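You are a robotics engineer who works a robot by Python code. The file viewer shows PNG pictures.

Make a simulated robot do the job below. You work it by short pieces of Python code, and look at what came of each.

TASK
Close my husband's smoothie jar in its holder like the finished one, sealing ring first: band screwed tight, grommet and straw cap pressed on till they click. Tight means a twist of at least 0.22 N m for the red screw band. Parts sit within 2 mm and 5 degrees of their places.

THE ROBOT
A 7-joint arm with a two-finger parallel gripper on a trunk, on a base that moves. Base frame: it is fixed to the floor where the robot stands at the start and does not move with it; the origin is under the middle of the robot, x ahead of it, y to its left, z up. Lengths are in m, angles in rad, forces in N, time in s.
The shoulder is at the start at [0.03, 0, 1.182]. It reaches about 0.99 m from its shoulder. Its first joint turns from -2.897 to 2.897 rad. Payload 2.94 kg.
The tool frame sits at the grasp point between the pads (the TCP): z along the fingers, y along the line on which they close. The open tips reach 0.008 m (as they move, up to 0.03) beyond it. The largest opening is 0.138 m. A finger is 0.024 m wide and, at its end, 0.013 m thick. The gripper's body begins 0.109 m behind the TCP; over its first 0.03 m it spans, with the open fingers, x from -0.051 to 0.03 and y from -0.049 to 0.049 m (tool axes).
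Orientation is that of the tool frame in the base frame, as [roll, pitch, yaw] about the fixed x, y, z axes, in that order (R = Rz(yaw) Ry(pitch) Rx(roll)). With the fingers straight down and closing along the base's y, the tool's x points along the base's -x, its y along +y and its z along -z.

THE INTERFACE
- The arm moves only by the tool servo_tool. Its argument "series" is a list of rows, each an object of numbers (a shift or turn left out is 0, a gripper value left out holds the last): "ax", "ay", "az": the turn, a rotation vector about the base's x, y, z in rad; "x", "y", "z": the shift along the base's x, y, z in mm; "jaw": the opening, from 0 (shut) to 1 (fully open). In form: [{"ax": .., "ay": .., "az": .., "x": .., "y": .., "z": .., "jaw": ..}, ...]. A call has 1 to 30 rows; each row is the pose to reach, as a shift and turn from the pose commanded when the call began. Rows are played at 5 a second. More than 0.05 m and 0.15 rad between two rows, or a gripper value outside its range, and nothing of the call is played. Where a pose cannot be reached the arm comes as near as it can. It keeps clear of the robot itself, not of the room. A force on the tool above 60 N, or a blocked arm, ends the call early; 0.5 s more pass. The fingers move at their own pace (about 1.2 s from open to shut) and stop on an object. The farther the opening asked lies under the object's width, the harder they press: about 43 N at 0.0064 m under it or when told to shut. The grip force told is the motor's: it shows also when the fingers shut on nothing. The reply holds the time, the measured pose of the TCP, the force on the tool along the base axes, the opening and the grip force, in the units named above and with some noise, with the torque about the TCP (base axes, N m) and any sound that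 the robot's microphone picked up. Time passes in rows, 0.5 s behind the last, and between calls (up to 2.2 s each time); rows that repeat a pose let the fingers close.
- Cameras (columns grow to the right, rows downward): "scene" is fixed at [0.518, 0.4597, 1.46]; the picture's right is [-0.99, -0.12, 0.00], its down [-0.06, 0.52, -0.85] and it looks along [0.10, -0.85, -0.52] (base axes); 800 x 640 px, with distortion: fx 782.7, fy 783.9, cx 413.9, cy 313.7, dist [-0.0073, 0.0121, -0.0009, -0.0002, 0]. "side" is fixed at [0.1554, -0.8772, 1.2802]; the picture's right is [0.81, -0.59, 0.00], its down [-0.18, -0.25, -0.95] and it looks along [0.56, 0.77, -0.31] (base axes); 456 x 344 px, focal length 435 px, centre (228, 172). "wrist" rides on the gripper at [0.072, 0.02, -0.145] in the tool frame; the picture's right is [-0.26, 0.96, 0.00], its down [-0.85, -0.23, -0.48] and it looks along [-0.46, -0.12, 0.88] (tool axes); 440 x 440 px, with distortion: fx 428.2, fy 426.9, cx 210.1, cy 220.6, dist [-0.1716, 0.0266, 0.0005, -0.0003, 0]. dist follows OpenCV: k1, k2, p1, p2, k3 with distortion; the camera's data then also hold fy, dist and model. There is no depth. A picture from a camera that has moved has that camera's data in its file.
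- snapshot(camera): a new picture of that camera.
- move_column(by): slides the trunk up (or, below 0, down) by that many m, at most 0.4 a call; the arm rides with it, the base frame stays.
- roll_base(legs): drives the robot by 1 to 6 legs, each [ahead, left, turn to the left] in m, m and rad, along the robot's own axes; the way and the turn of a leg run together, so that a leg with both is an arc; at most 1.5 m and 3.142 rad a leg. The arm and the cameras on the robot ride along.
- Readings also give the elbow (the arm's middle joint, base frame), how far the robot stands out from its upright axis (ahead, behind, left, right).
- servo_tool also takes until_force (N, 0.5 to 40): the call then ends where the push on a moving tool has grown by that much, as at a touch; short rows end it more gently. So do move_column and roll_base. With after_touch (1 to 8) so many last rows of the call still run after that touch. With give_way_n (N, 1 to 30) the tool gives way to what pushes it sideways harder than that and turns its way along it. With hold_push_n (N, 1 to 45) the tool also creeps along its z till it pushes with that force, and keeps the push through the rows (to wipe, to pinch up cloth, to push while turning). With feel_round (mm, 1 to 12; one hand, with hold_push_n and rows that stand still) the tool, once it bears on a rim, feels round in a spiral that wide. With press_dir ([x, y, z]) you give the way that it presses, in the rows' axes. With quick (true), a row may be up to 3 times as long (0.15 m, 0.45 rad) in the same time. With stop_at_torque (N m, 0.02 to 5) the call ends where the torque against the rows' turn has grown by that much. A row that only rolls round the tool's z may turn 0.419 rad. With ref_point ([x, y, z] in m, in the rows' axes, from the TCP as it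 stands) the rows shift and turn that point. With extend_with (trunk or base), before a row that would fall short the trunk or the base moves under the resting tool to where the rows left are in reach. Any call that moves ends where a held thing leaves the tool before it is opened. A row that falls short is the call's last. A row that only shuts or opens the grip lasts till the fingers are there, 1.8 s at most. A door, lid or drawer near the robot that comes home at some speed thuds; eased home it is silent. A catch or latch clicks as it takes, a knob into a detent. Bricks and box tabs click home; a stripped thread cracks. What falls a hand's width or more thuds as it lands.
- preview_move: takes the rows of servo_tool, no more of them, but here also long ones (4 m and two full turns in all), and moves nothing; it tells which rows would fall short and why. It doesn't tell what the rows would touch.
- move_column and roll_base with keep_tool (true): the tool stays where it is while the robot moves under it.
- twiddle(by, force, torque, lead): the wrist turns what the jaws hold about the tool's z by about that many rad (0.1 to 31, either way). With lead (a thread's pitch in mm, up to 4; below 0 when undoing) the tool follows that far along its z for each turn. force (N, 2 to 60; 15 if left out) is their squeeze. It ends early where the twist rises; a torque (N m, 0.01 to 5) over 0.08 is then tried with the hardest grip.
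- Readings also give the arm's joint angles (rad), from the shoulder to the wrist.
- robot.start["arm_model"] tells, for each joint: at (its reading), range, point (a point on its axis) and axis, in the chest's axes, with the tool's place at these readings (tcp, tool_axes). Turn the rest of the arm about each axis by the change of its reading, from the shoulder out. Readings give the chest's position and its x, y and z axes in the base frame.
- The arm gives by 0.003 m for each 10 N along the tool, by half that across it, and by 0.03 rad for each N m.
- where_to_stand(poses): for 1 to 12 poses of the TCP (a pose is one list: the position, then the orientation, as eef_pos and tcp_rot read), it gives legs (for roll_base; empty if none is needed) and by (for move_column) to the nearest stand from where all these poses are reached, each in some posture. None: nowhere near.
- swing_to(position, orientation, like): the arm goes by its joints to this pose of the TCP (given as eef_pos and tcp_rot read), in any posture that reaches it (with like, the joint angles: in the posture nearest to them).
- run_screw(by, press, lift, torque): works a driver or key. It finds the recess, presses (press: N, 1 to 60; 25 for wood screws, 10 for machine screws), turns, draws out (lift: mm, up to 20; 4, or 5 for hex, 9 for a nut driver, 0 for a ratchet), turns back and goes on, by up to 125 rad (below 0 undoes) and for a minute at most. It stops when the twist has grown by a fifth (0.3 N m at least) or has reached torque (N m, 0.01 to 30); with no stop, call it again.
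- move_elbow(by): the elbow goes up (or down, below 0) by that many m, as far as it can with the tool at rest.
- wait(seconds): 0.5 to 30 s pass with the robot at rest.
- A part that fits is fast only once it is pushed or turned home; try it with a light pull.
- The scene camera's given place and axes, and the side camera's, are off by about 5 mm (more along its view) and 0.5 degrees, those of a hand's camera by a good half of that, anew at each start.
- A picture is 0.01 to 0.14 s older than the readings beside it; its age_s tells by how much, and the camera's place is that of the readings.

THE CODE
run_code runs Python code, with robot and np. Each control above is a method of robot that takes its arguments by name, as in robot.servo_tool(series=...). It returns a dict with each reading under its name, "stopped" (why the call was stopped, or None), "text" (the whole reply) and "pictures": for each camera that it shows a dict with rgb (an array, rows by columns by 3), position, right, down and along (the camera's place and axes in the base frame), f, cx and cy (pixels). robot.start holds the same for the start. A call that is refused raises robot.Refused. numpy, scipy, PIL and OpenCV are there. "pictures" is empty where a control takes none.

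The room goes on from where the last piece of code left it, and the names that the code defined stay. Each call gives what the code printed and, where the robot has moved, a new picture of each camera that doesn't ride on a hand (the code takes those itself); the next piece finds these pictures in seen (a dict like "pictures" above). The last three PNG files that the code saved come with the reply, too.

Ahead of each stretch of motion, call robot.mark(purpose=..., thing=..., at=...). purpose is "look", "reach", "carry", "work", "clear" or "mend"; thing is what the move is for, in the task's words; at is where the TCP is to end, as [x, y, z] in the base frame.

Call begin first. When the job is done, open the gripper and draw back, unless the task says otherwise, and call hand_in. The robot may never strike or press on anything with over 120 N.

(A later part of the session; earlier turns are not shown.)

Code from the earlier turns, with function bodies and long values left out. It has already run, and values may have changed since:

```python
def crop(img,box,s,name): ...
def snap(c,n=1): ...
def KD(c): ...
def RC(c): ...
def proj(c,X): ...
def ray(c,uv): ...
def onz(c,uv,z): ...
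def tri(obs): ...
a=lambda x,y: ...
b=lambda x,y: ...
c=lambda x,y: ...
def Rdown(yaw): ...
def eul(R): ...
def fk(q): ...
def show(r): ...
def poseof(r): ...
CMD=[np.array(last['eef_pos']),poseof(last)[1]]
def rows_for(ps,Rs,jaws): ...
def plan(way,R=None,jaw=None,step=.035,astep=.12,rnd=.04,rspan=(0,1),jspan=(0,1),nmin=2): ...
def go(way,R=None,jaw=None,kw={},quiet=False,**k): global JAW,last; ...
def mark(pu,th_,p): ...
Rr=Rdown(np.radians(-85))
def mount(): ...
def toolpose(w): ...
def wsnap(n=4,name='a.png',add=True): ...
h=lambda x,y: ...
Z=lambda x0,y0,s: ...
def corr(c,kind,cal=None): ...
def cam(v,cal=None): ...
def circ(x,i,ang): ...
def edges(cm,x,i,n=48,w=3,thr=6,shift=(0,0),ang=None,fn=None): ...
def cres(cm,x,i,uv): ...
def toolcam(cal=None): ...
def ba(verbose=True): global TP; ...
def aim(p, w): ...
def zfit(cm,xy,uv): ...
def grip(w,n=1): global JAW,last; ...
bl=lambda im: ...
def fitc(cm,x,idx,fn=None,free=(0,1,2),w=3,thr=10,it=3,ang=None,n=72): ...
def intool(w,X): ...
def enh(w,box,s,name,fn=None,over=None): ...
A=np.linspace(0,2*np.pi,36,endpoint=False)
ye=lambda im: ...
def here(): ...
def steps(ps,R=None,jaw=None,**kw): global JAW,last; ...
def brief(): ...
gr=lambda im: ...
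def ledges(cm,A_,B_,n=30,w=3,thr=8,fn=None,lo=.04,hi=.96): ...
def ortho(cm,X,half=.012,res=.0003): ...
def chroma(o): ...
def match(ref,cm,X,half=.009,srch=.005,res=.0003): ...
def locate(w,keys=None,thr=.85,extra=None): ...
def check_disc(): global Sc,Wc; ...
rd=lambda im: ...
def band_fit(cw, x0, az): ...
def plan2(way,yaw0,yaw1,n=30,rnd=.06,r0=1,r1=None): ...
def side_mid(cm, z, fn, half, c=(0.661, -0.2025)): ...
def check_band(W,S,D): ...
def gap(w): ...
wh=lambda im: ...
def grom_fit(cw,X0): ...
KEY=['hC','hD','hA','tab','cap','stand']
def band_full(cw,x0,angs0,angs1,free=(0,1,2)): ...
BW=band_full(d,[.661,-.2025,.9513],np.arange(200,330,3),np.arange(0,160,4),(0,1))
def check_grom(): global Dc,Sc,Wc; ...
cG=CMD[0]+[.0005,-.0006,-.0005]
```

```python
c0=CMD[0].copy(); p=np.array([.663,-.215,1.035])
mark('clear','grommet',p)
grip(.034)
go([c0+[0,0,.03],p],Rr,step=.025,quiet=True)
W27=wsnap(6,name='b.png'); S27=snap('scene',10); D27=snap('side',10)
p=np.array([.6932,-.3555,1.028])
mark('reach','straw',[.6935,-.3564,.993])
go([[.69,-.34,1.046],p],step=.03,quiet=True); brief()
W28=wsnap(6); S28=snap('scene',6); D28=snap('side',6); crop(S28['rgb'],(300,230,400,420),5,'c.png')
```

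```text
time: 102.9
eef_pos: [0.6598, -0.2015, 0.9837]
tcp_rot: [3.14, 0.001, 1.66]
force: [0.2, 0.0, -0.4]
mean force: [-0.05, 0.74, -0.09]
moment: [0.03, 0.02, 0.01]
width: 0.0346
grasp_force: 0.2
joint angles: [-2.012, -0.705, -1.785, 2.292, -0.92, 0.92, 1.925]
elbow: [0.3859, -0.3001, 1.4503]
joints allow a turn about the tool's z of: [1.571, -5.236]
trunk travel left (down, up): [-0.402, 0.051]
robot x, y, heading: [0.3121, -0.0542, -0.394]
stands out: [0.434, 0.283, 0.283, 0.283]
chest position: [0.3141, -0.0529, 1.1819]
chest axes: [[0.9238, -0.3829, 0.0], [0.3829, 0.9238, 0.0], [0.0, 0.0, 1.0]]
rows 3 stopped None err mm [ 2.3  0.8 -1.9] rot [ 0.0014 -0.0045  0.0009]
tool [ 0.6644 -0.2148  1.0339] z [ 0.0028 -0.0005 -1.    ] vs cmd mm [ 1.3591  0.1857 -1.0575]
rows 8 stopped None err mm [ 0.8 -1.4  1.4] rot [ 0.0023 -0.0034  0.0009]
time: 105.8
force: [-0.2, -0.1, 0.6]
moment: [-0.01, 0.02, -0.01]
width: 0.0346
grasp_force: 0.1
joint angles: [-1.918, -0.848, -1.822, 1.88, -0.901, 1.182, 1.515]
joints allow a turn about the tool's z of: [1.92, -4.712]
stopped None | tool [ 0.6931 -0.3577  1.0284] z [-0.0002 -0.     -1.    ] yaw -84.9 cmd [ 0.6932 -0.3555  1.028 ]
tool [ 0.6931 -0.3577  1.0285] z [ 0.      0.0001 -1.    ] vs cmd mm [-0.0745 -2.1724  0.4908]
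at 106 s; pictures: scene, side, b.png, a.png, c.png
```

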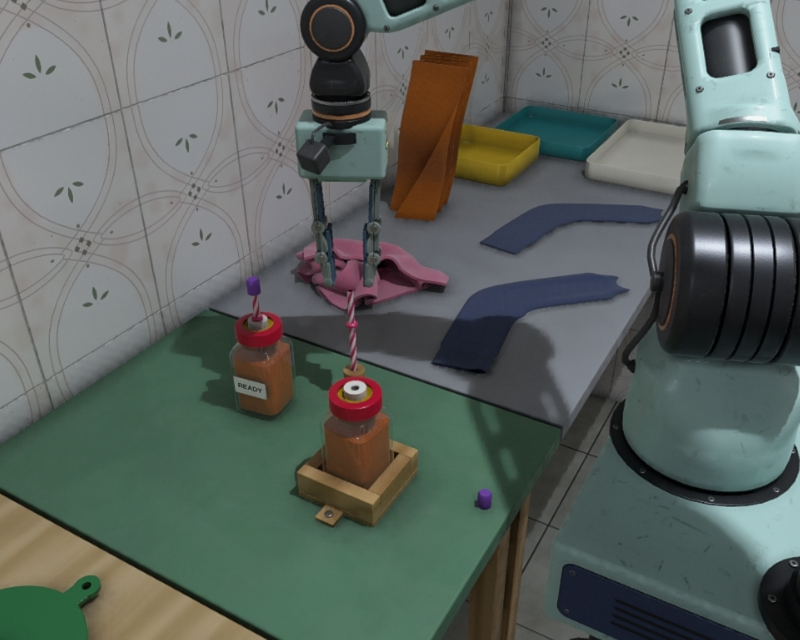

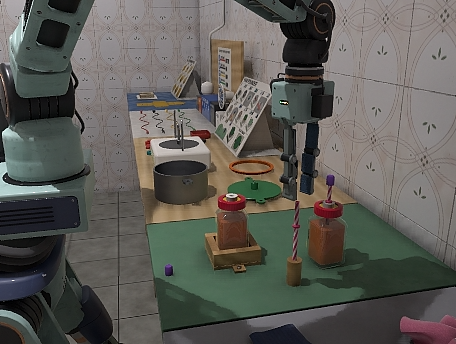

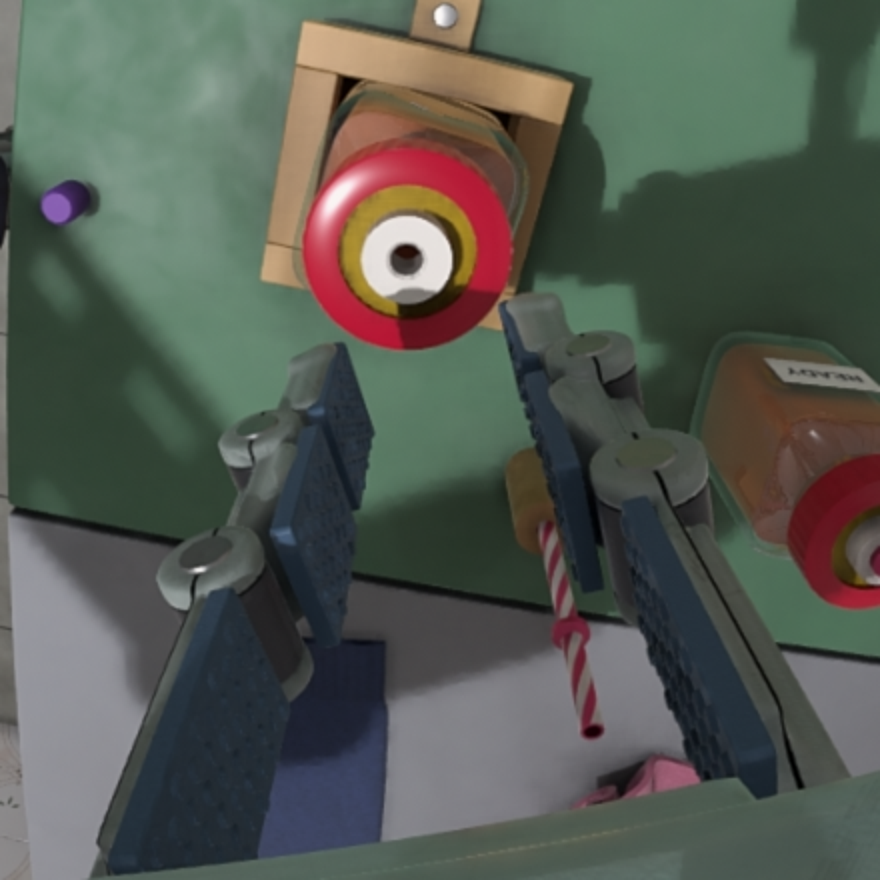

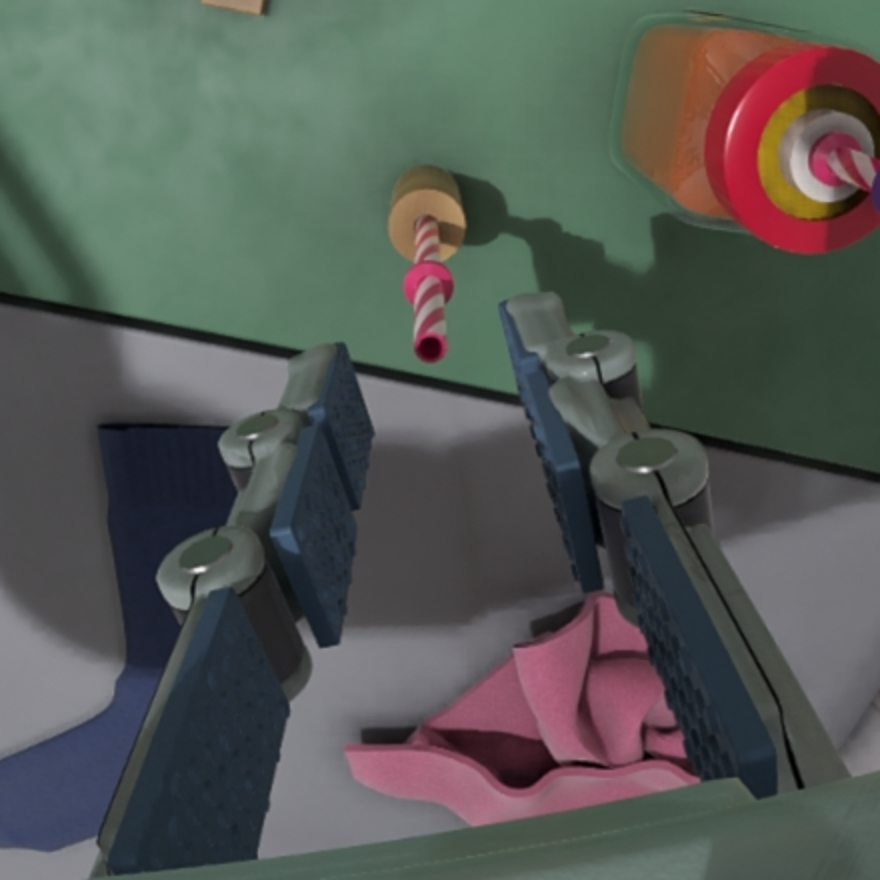

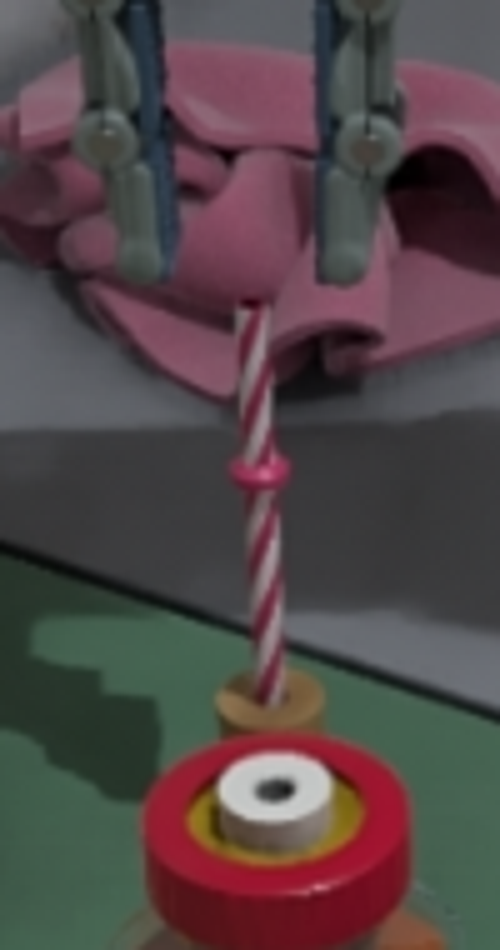

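```python
cw=corr(W28,'wrist'); X=onz(cw,h(430,347),.9866); print(X,intool(W28,X),onz(cw,h(429,284),.9377),onz(cw,h(427,226),.8683))
pt,Rt=toolpose(W28); p=CMD[0]+np.r_[X[:2]-pt[:2],.9925-pt[2]]
go([p],jaw=.02/.138,step=.012,quiet=True)
w=snap('wrist',4); crop(w['rgb'],(150,100,300,250),6,'a.png'); pt,Rt=toolpose(w); print(pt,(proj(toolcam(),[[0,0,pt[2]-.9866],[0,0,pt[2]-.9377],[0,0,pt[2]-.8683]])+.5-[150,100])*6)
```

```text
[ 0.6923 -0.3569  0.9866] [ 0.0009 -0.0007  0.0419] [ 0.6926 -0.357   0.9377] [ 0.6927 -0.3573  0.8683]
rows 5 stopped None err mm [ 2.4105  1.497  -1.3092] rot [ 0.001  -0.0003  0.0029]
[ 0.6938 -0.3539  0.9892] [[411.8083 675.6708]
 [399.9355 404.6127]
 [389.5007 170.3769]]
at 107 s; pictures: scene, side, a.png
```

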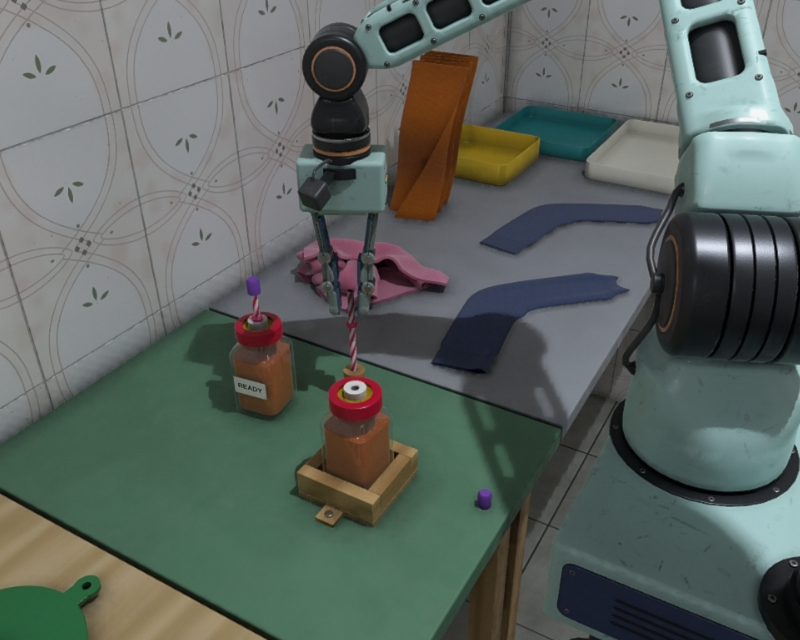

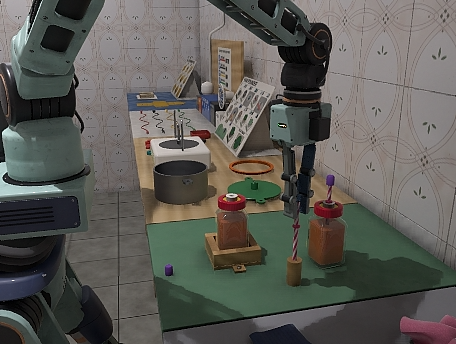

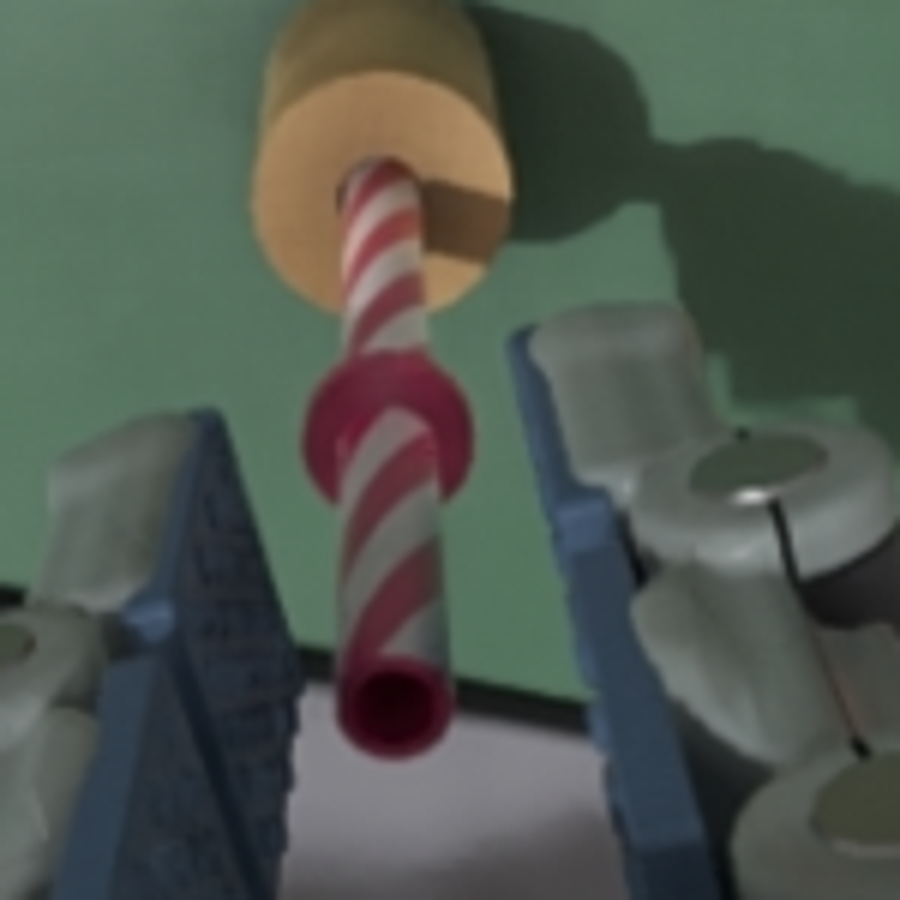

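```python
z6=Z(150,100,6); cw=corr(w,'wrist')
X=onz(cw,z6(394,705),.9860); print(X,intool(w,X),intool(w,onz(cw,z6(383,195),.8677)))
p=CMD[0]+np.r_[(X[:2]-pt[:2])*.85,0]
steps([p,p]); grip(.003,2)
W29=wsnap(6,name=None); crop(W29['rgb'],(150,100,300,250),6,'a.png')
```

```text
[ 0.6922 -0.3561  0.986 ] [-0.0021 -0.0018  0.0032] [-0.0026 -0.0014  0.1215]
time: 107.6
force: [-0.9, 0.3, 0.2]
moment: [0.02, -0.01, 0.0]
width: 0.0212
grasp_force: 0.1
joint angles: [-1.948, -0.885, -1.892, 1.92, -0.963, 1.107, 1.553]
joints allow a turn about the tool's z of: [1.92, -4.712]
stopped None | tool [ 0.6916 -0.3558  0.9904] z [ 0.0016  0.0005 -1.    ] yaw -85.0 cmd [ 0.6911 -0.3566  0.992 ]
time: 108.8
eef_pos: [0.6916, -0.356, 0.9906]
tcp_rot: [3.14, 0.0, 1.661]
force: [-0.7, 0.2, 0.4]
mean force: [0.07, 0.03, 0.11]
moment: [-0.01, -0.02, -0.04]
width: 0.0075
grasp_force: 36.9
joint angles: [-1.948, -0.885, -1.892, 1.92, -0.963, 1.107, 1.553]
elbow: [0.3666, -0.3502, 1.3996]
joints allow a turn about the tool's z of: [1.92, -4.712]
trunk travel left (down, up): [-0.402, 0.051]
robot x, y, heading: [0.3121, -0.0542, -0.394]
stands out: [0.522, 0.283, 0.283, 0.329]
chest position: [0.3141, -0.0529, 1.1814]
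chest axes: [[0.9238, -0.3828, 0.0], [0.3828, 0.9238, 0.0], [0.0, 0.0, 1.0]]
tool [ 0.6918 -0.3558  0.9904] z [ 0.0017  0.0006 -1.    ] vs cmd mm [ 0.6895  0.8125 -1.5671]
at 109 s; pictures: scene, side, a.png
```

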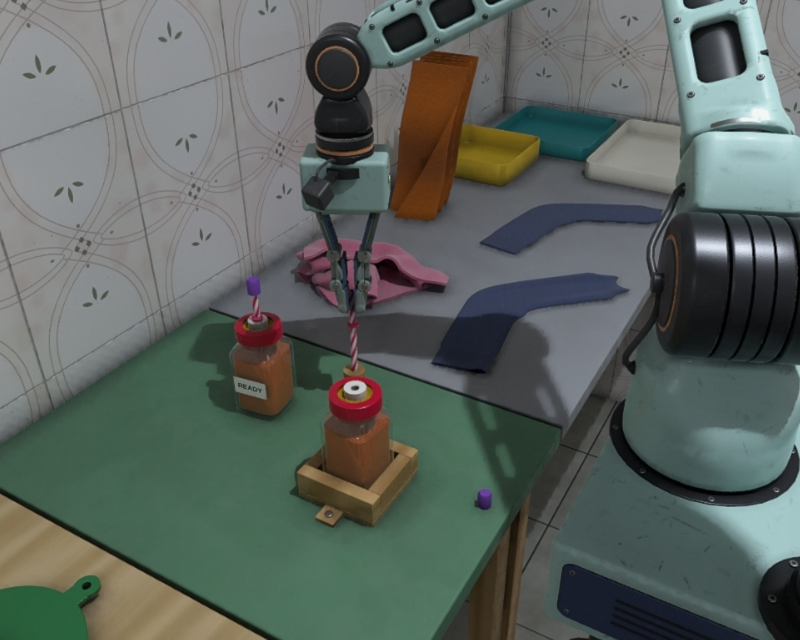

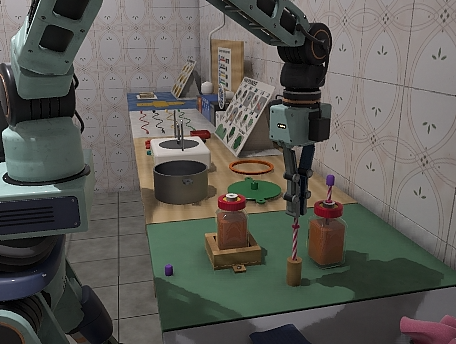

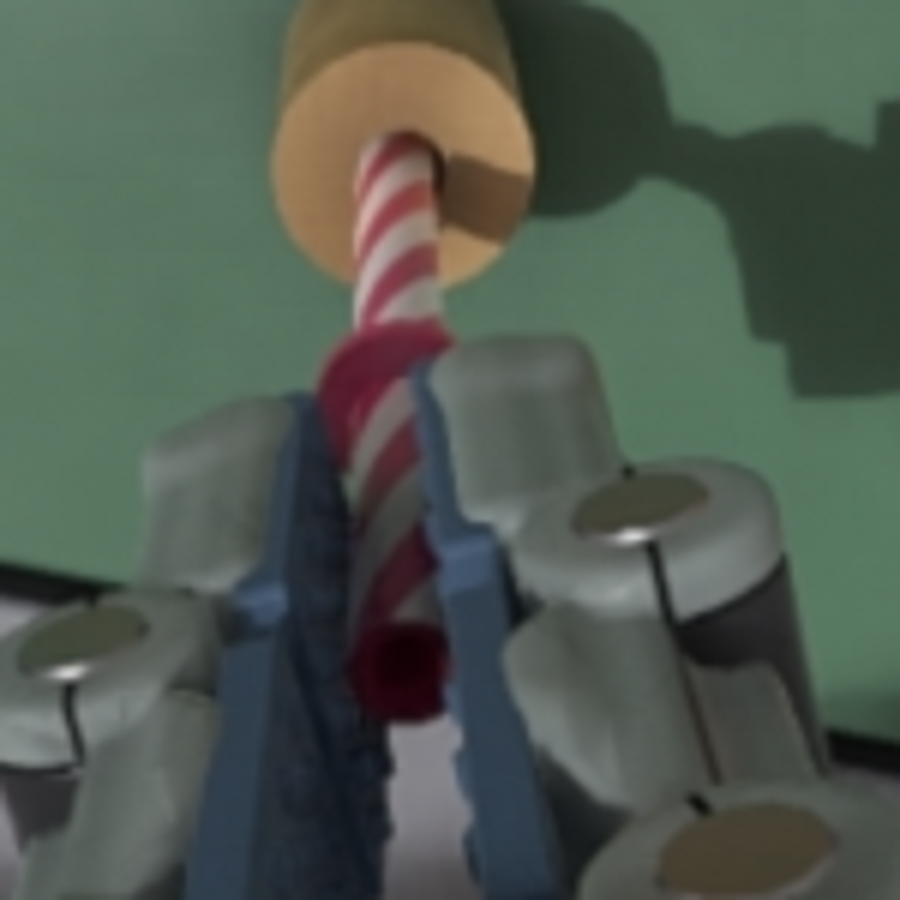

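```python
d=locate(W27,KEY[:5]); BW=band_full(d,BW,np.arange(200,330,3),np.arange(0,160,4),(0,1))
GW,_=fitc(d,np.r_[BW[:2],.9572,.012],[0],lambda im:im[...,2],free=(0,1,3),w=2)
GS,_=fitc(corr(S28,'scene'),np.r_[GW[:3],.0044],[0],gr,free=(0,2,3),w=2)
c0=CMD[0].copy(); p=np.array([GW[0],GW[1]+.0008,1.147])
mark('carry','straw',[GW[0],GW[1],1.013])
rows,_,_=plan([c0+[0,0,.165],[p[0],p[1],1.157],p],rnd=.05,step=.025); t=robot.preview_move(series=rows)['text']; print(t)
if t.startswith('every'):
    go([c0+[0,0,.165],[p[0],p[1],1.157],p],rnd=.05,step=.025,quiet=True); brief()
    W30=wsnap(6,name=None); S30=snap('scene',10); D30=snap('side',10)
    crop(W30['rgb'],(150,40,300,230),5,'a.png'); crop(S30['rgb'],(310,240,400,420),6,'b.png'); crop(D30['rgb'],(200,100,260,220),9,'c.png')
```

```text
locate [ 0.0007 -0.0002 -0.0012 -0.0001 -0.0015 -0.0016] {'hC': [0.0, 0.0], 'hD': [-0.0, 0.1], 'hA': [-0.0, 0.1], 'tab': [-0.1, 0.0], 'cap': [0.2, -0.3]}
  band [ 0.6611 -0.2017  0.9513] 84 mad 0.49
  fit [ 0.6609 -0.2021  0.9572  0.0122] n 71 mad 0.10
  fit [ 0.6611 -0.2021  0.9573  0.0041] n 72 mad 0.09
every row is in reach
rows 18 stopped None err mm [-0.0165 -0.4743 -0.5   ] rot [ 0.0001 -0.0016  0.0029]
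time: 112.7
force: [-0.1, 1.0, -0.7]
moment: [0.03, 0.0, 0.04]
width: 0.0075
grasp_force: 37.4
joint angles: [-1.676, -0.553, -1.314, 2.072, -0.56, 1.272, 1.674]
joints allow a turn about the tool's z of: [1.745, -5.236]
stopped None | tool [ 0.6615 -0.2015  1.1463] z [ 0.0005 -0.0004 -1.    ] yaw -84.9 cmd [ 0.6609 -0.2013  1.147 ]
tool [ 0.6615 -0.2016  1.1463] z [ 0.0006 -0.0004 -1.    ] vs cmd mm [ 0.5731 -0.2303 -0.6622]
at 113 s; pictures: scene, side, a.png, b.png, c.png
```

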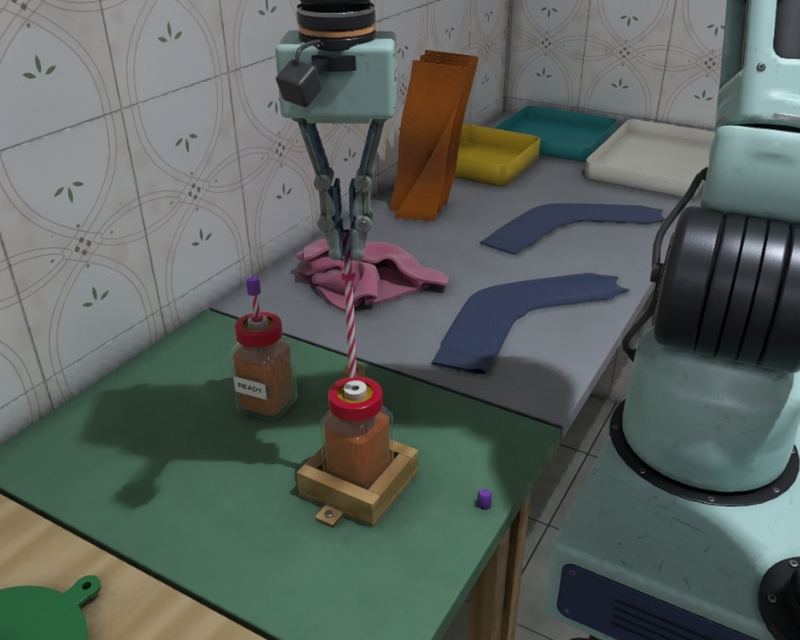

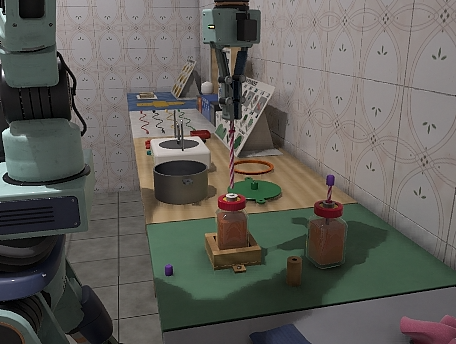

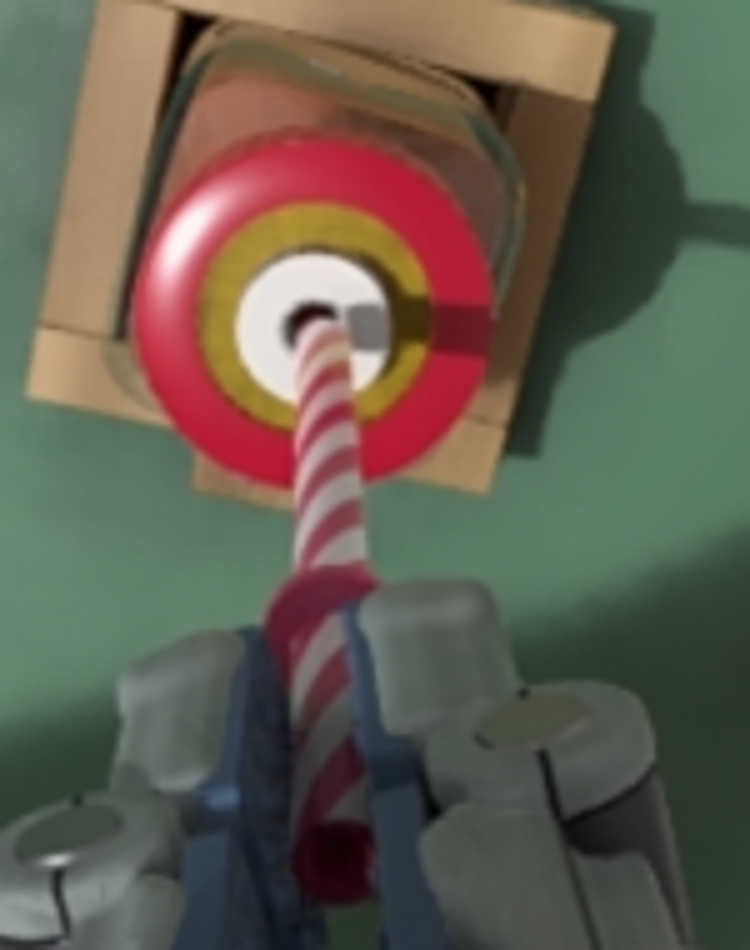

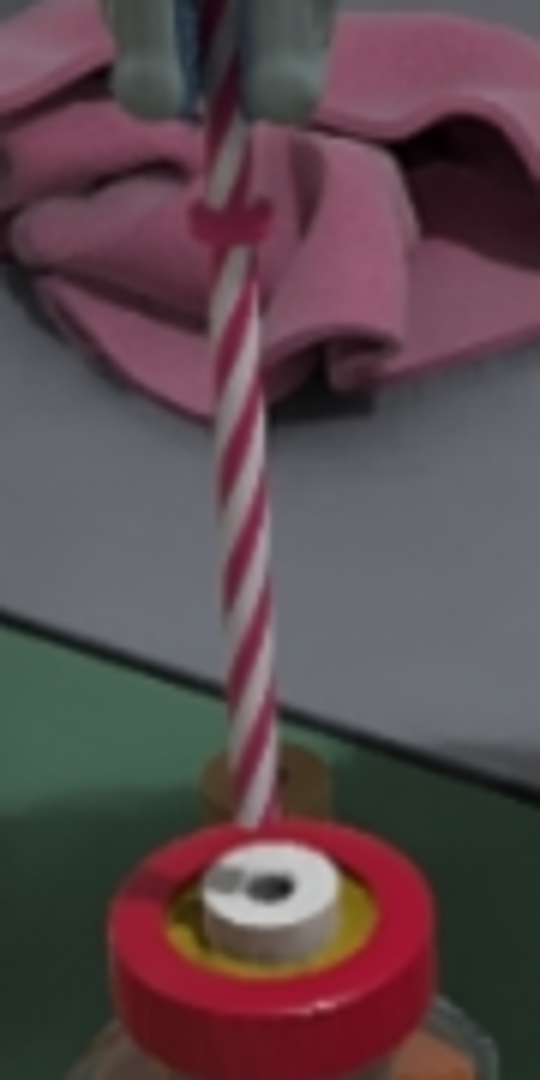

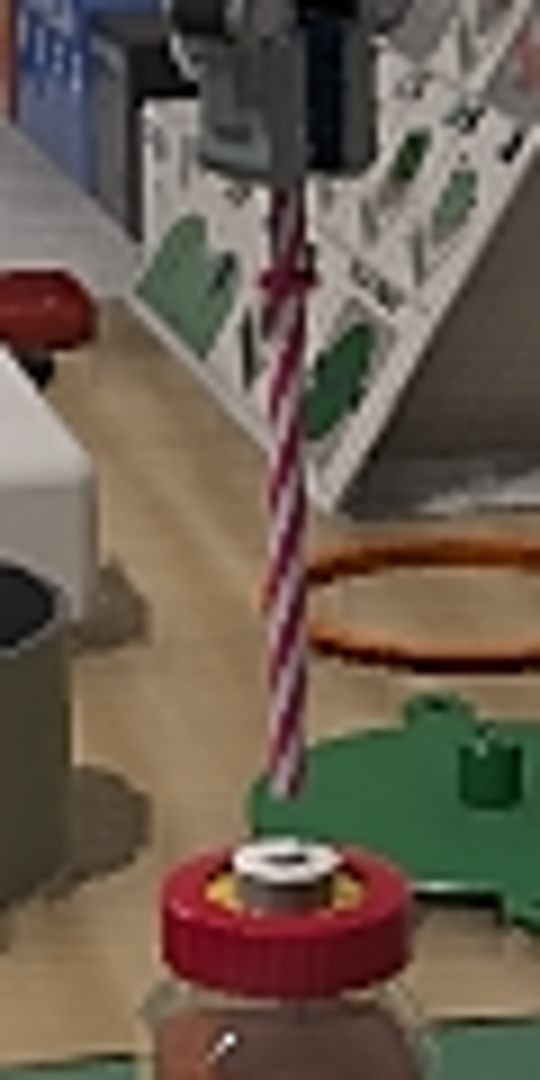

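```python
G=GW[:3].copy()
def rel(obs,G):
    X,e=tri([(cm,np.array(t)-np.array(g)+proj(cm,G)[0]) for cm,t,g in obs]); print('offset mm',(X-G)*1000,e); return X-G
cw=corr(W30,'wrist'); gw,_=fitc(cw,np.r_[onz(cw,Z(150,40,5)(313.5,329),G[2]),.0122],[0],lambda im:im[...,2],free=(0,1),w=2,ang=np.arange(-60,220,4))
z5=Z(150,40,5); z6=Z(310,240,6); z9=Z(200,100,9)
o=rel([(cw,z5(322,342),proj(cw,gw[:3])[0]),(cam('S0'),z6(259,815),proj(cam('S0'),GS[:3])[0]),(cam('D0'),z9(285,794),z9(287,859))],G)
print('bead',tri([(cam('S0'),z6(231,222)),(cam('D0'),z9(289,279))]),'tip',tri([(cam('S0'),z6(259,815)),(cam('D0'),z9(285,794))]))
c0=CMD[0].copy(); p=c0-o+[0,0,.0035]
steps([c0+(p-c0)*[.7,.7,.35],c0+(p-c0)*[1,1,.75],p])
def look_straw():
    global Wc,Sc,Dc,gw,cw
    Wc=wsnap(8,name=None,add=False); Sc=snap('scene',10); Dc=snap('side',10); cw=corr(Wc,'wrist')
    m=(Wc['f32'][60:160,170:260].min(2)>150); ys,xs_=np.nonzero(m)
    gw,_=fitc(cw,np.r_[onz(cw,(170+np.median(xs_),60+np.median(ys)),G[2]),.0122,.0044],[0],lambda im:im[...,2],free=(0,1),w=5,ang=np.arange(-50,210,4))
    enh(Wc,(185,80,245,140),15,'a.png',None,[proj(cw,circ(gw,i,A[::2])) for i in (0,1)]); enh(Sc,(335,360,375,405),20,'b.png',None,[proj(cam('S0'),circ(GS,0,A[::3]))]); enh(Dc,(217,175,247,205),24,'c.png')
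    print((proj(cw,gw[:3])[0]+.5-[185,80])*15,(proj(cam('S0'),GS[:3])[0]+.5-[335,360])*20)
look_straw()
```

```text
fit [ 0.6606 -0.2028  0.9572  0.0122] n 70 mad 0.10
offset mm [ 1.0293  1.3118 15.9644] [array([-0.4,  0.6]), array([0.1, 0.9]), array([ 0.2, -0.3])]
bead (array([ 0.6619, -0.2009,  1.0936]), [array([-0.1, -0.1]), array([-0.1,  0.1])]) tip (array([ 0.6618, -0.2006,  0.9741]), [array([0.4, 0.4]), array([ 0.2, -0.2])])
time: 113.6
force: [0.4, -0.5, -0.3]
moment: [0.01, -0.01, 0.04]
width: 0.0075
grasp_force: 36.9
joint angles: [-1.695, -0.55, -1.354, 2.091, -0.569, 1.239, 1.672]
joints allow a turn about the tool's z of: [1.745, -5.236]
stopped None | tool [ 0.6624 -0.2026  1.1337] z [ 0.0007 -0.0006 -1.    ] yaw -84.8 cmd [ 0.6599 -0.2026  1.1345]
tool [ 0.6624 -0.2026  1.1337] z [ 0.0007 -0.0006 -1.    ] vs cmd mm [ 2.5599  0.0315 -0.7857]
  fit [ 0.6607 -0.2023  0.9572  0.0122  0.0044] n 65 mad 0.10
[395.9123 422.2915] [401.5806 562.255 ]
at 114 s; pictures: scene, side, a.png, b.png, c.png
```

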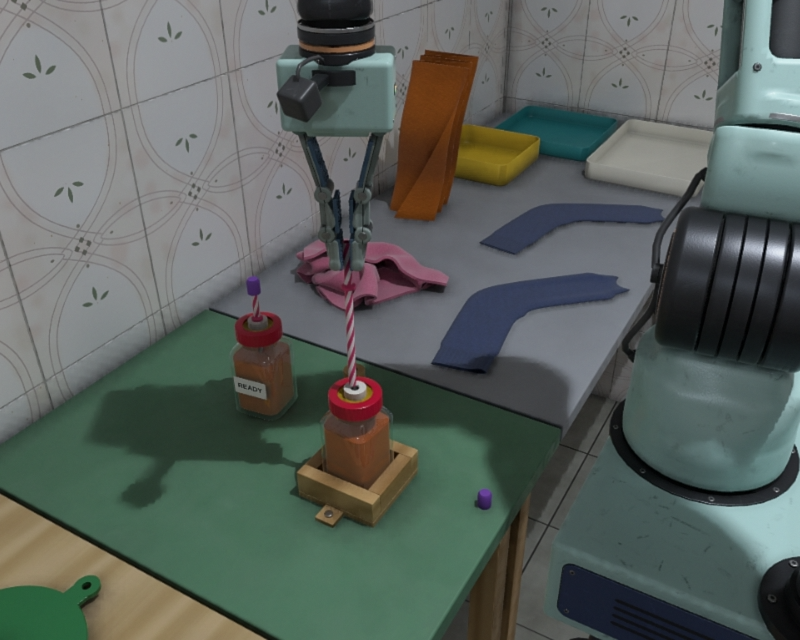

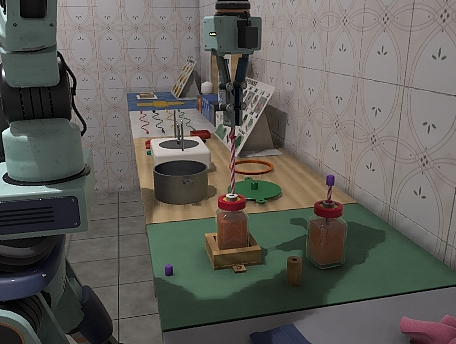

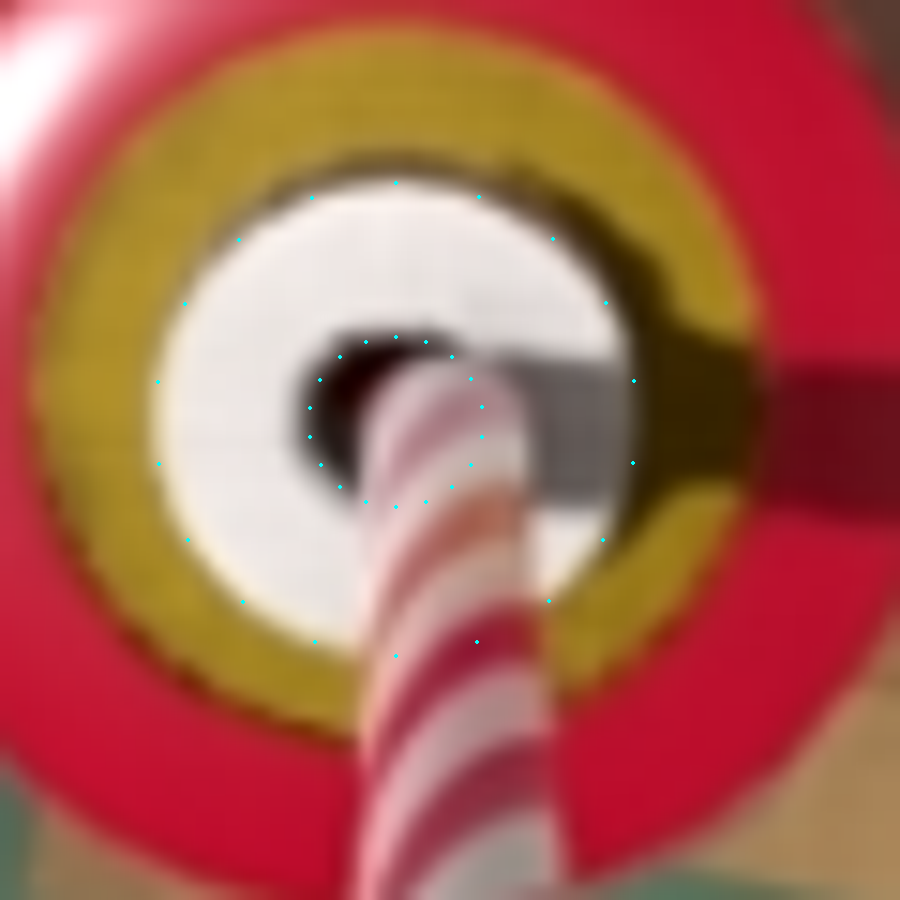

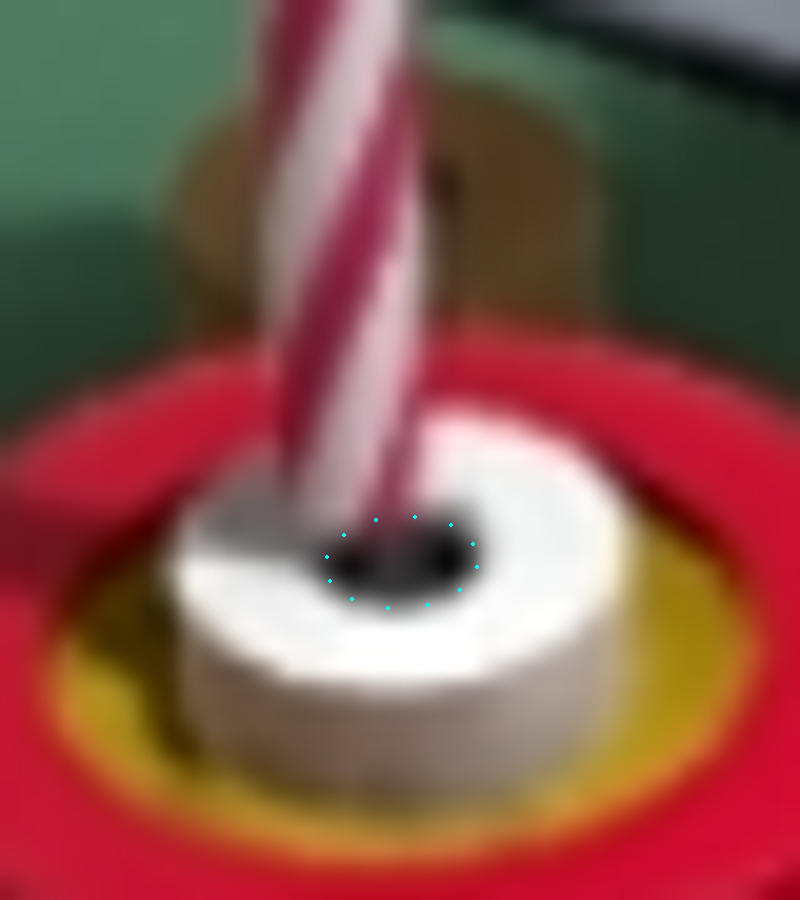

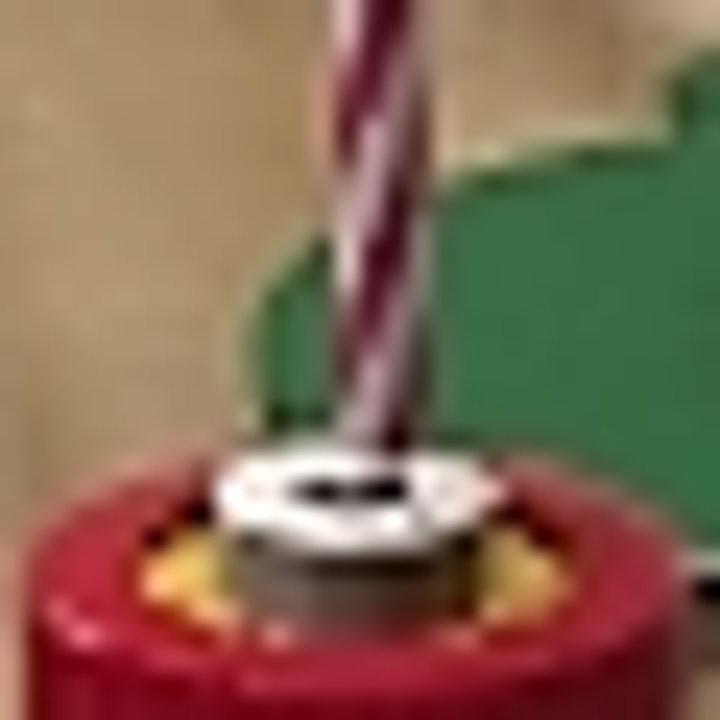

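```python
za=Z(185,80,15); zb=Z(335,360,20); zc=Z(217,175,24)
o=rel([(cw,za(446,438),proj(cw,gw[:3])[0]),(cam('S0'),zb(357,505),proj(cam('S0'),GS[:3])[0]),(cam('D0'),zc(378,440),zc(355,490))],G)
c0=CMD[0].copy(); p=c0+[-o[0],-o[1],-.001]
steps([p,p]); look_straw()
```

```text
offset mm [ 2.3814 -0.1075  3.8754] [array([-0.2, -0.3]), array([-0.1, -0.3]), array([-0. ,  0.1])]
time: 114.1
force: [-0.8, 0.1, 0.8]
moment: [0.01, 0.0, -0.02]
width: 0.0075
grasp_force: 36.3
joint angles: [-1.686, -0.552, -1.349, 2.1, -0.572, 1.232, 1.672]
joints allow a turn about the tool's z of: [1.745, -5.236]
stopped None | tool [ 0.66   -0.203   1.1323] z [ 0.0011 -0.0001 -1.    ] yaw -84.9 cmd [ 0.6575 -0.2025  1.1335]
tool [ 0.66   -0.203   1.1323] z [ 0.0011 -0.0001 -1.    ] vs cmd mm [ 2.5319 -0.502  -1.2224]
  fit [ 0.6576 -0.1932  0.9572  0.0122  0.0044] n 12 mad 0.11
[349.0819 248.9035] [401.5806 562.255 ]
at 114 s; pictures: scene, side, a.png, b.png, c.png
```

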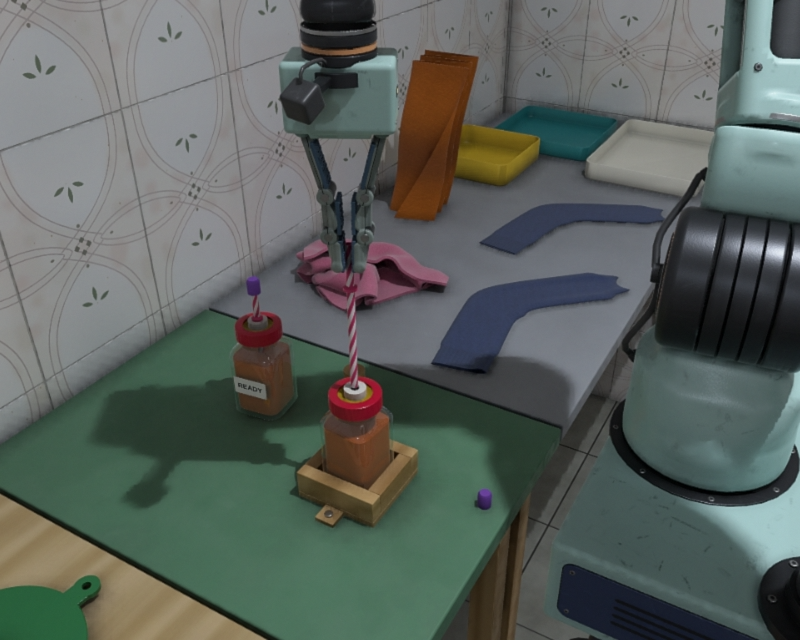

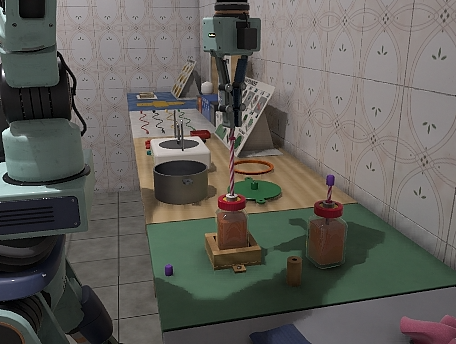

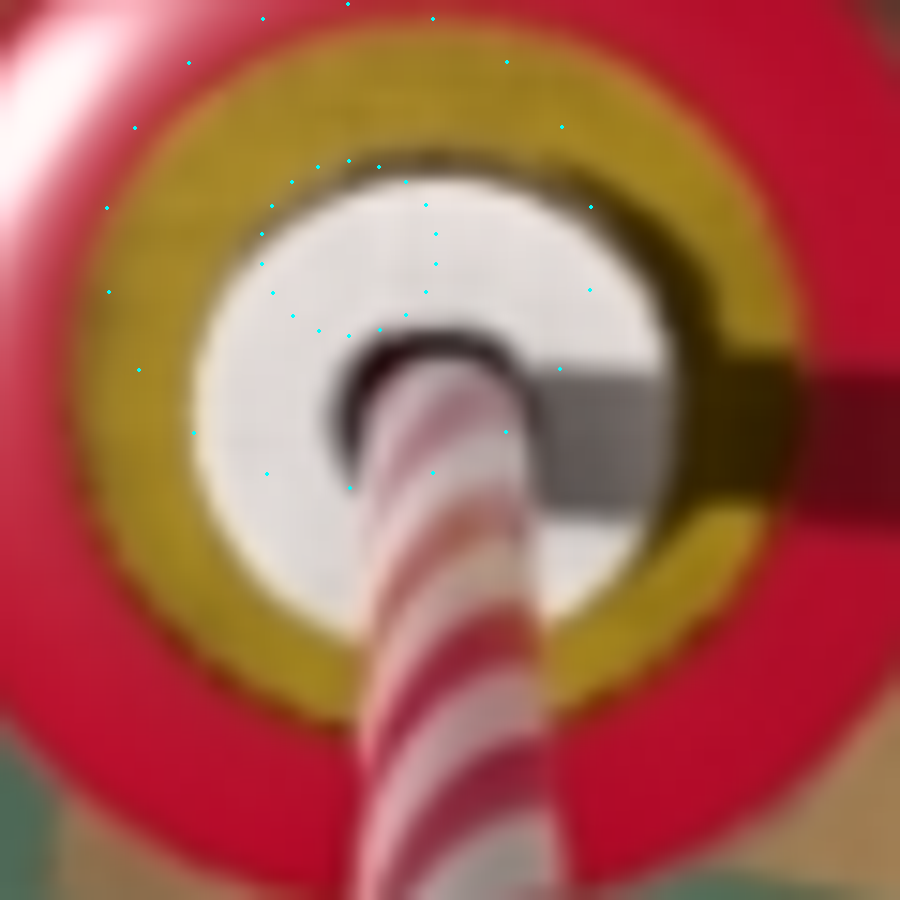

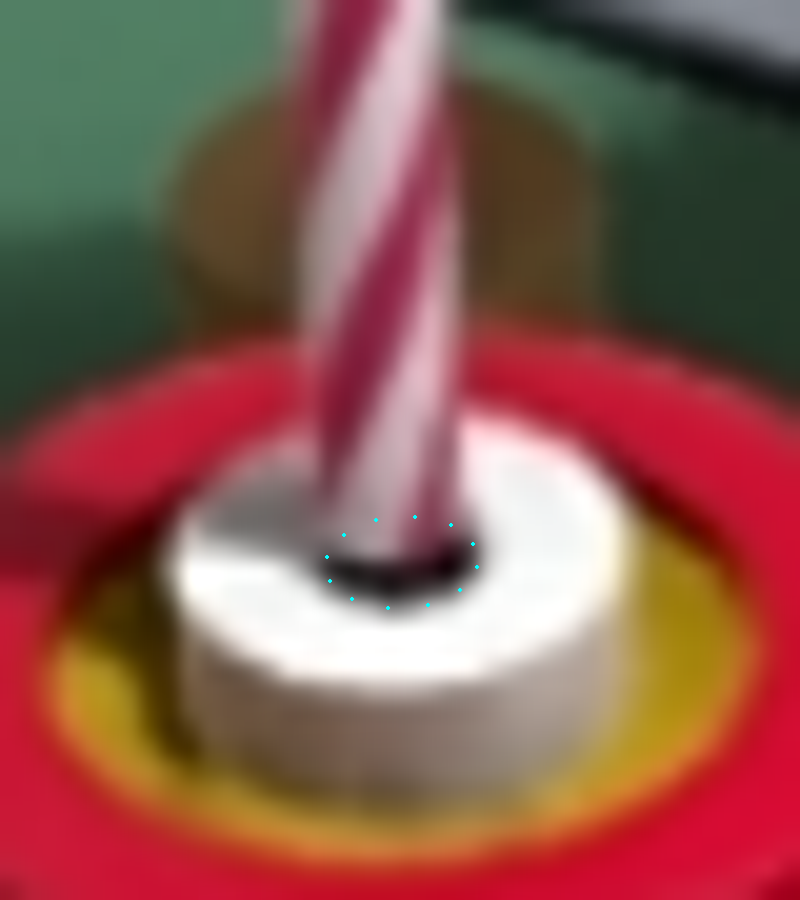

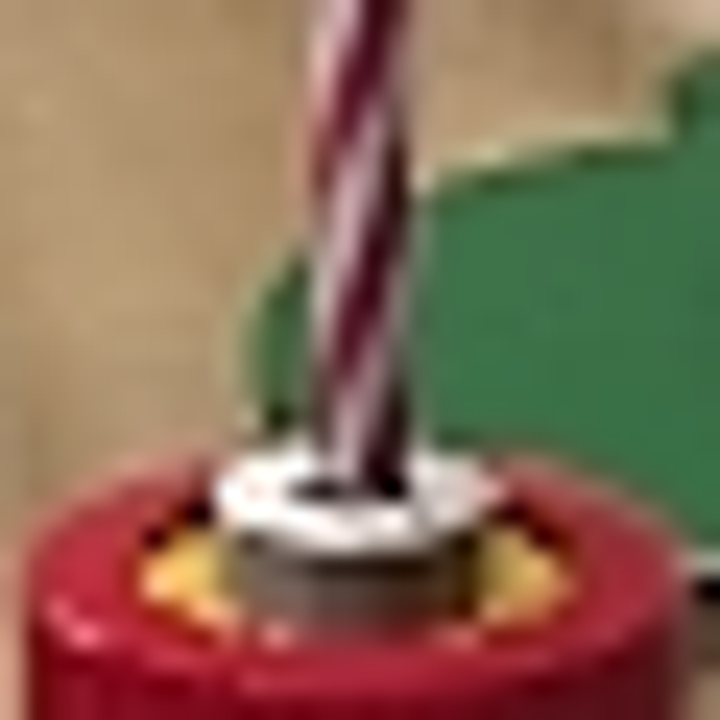

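```python
def look2():
    global Wc,Sc,Dc
    Wc=wsnap(4,name=None,add=False); Sc=snap('scene',6); Dc=snap('side',6)
    crop(Wc['rgb'],(150,40,300,250),5,'a.png'); crop(Sc['rgb'],(310,270,400,430),6,'b.png')
    d=locate(Wc,KEY[:5]+['disc'][:0]); print('tool',d['tool'][0])
c0=CMD[0]+[-.0003,.0003,0]
steps([c0-[0,0,dz] for dz in (.001,.003,.005,.007,.010,.014,.019,.024,.029,.034)],until_force=5)
look2()
```

```text
time: 116.6
force: [1.2, 0.1, -0.2]
moment: [0.01, -0.11, 0.0]
width: 0.0075
grasp_force: 36.9
joint angles: [-1.733, -0.565, -1.429, 2.166, -0.621, 1.143, 1.705]
joints allow a turn about the tool's z of: [1.92, -5.236]
stopped None | tool [ 0.6578 -0.2034  1.0983] z [ 0.0029 -0.0004 -1.    ] yaw -84.9 cmd [ 0.6572 -0.2022  1.0995]
tool [ 0.6578 -0.2034  1.0983] z [ 0.0029 -0.0004 -1.    ] vs cmd mm [ 0.5778 -1.1424 -1.2222]
  locate [ 0.0007  0.0003 -0.0011  0.0007 -0.0011 -0.0007] {'hC': [0.0, 0.2], 'hD': [-0.1, 0.1], 'hA': [0.1, -0.1], 'tab': [0.0, -0.2], 'cap': [0.0, -0.1]}
tool [ 0.6585 -0.2031  1.0972]
at 117 s; pictures: scene, side, a.png, b.png
```

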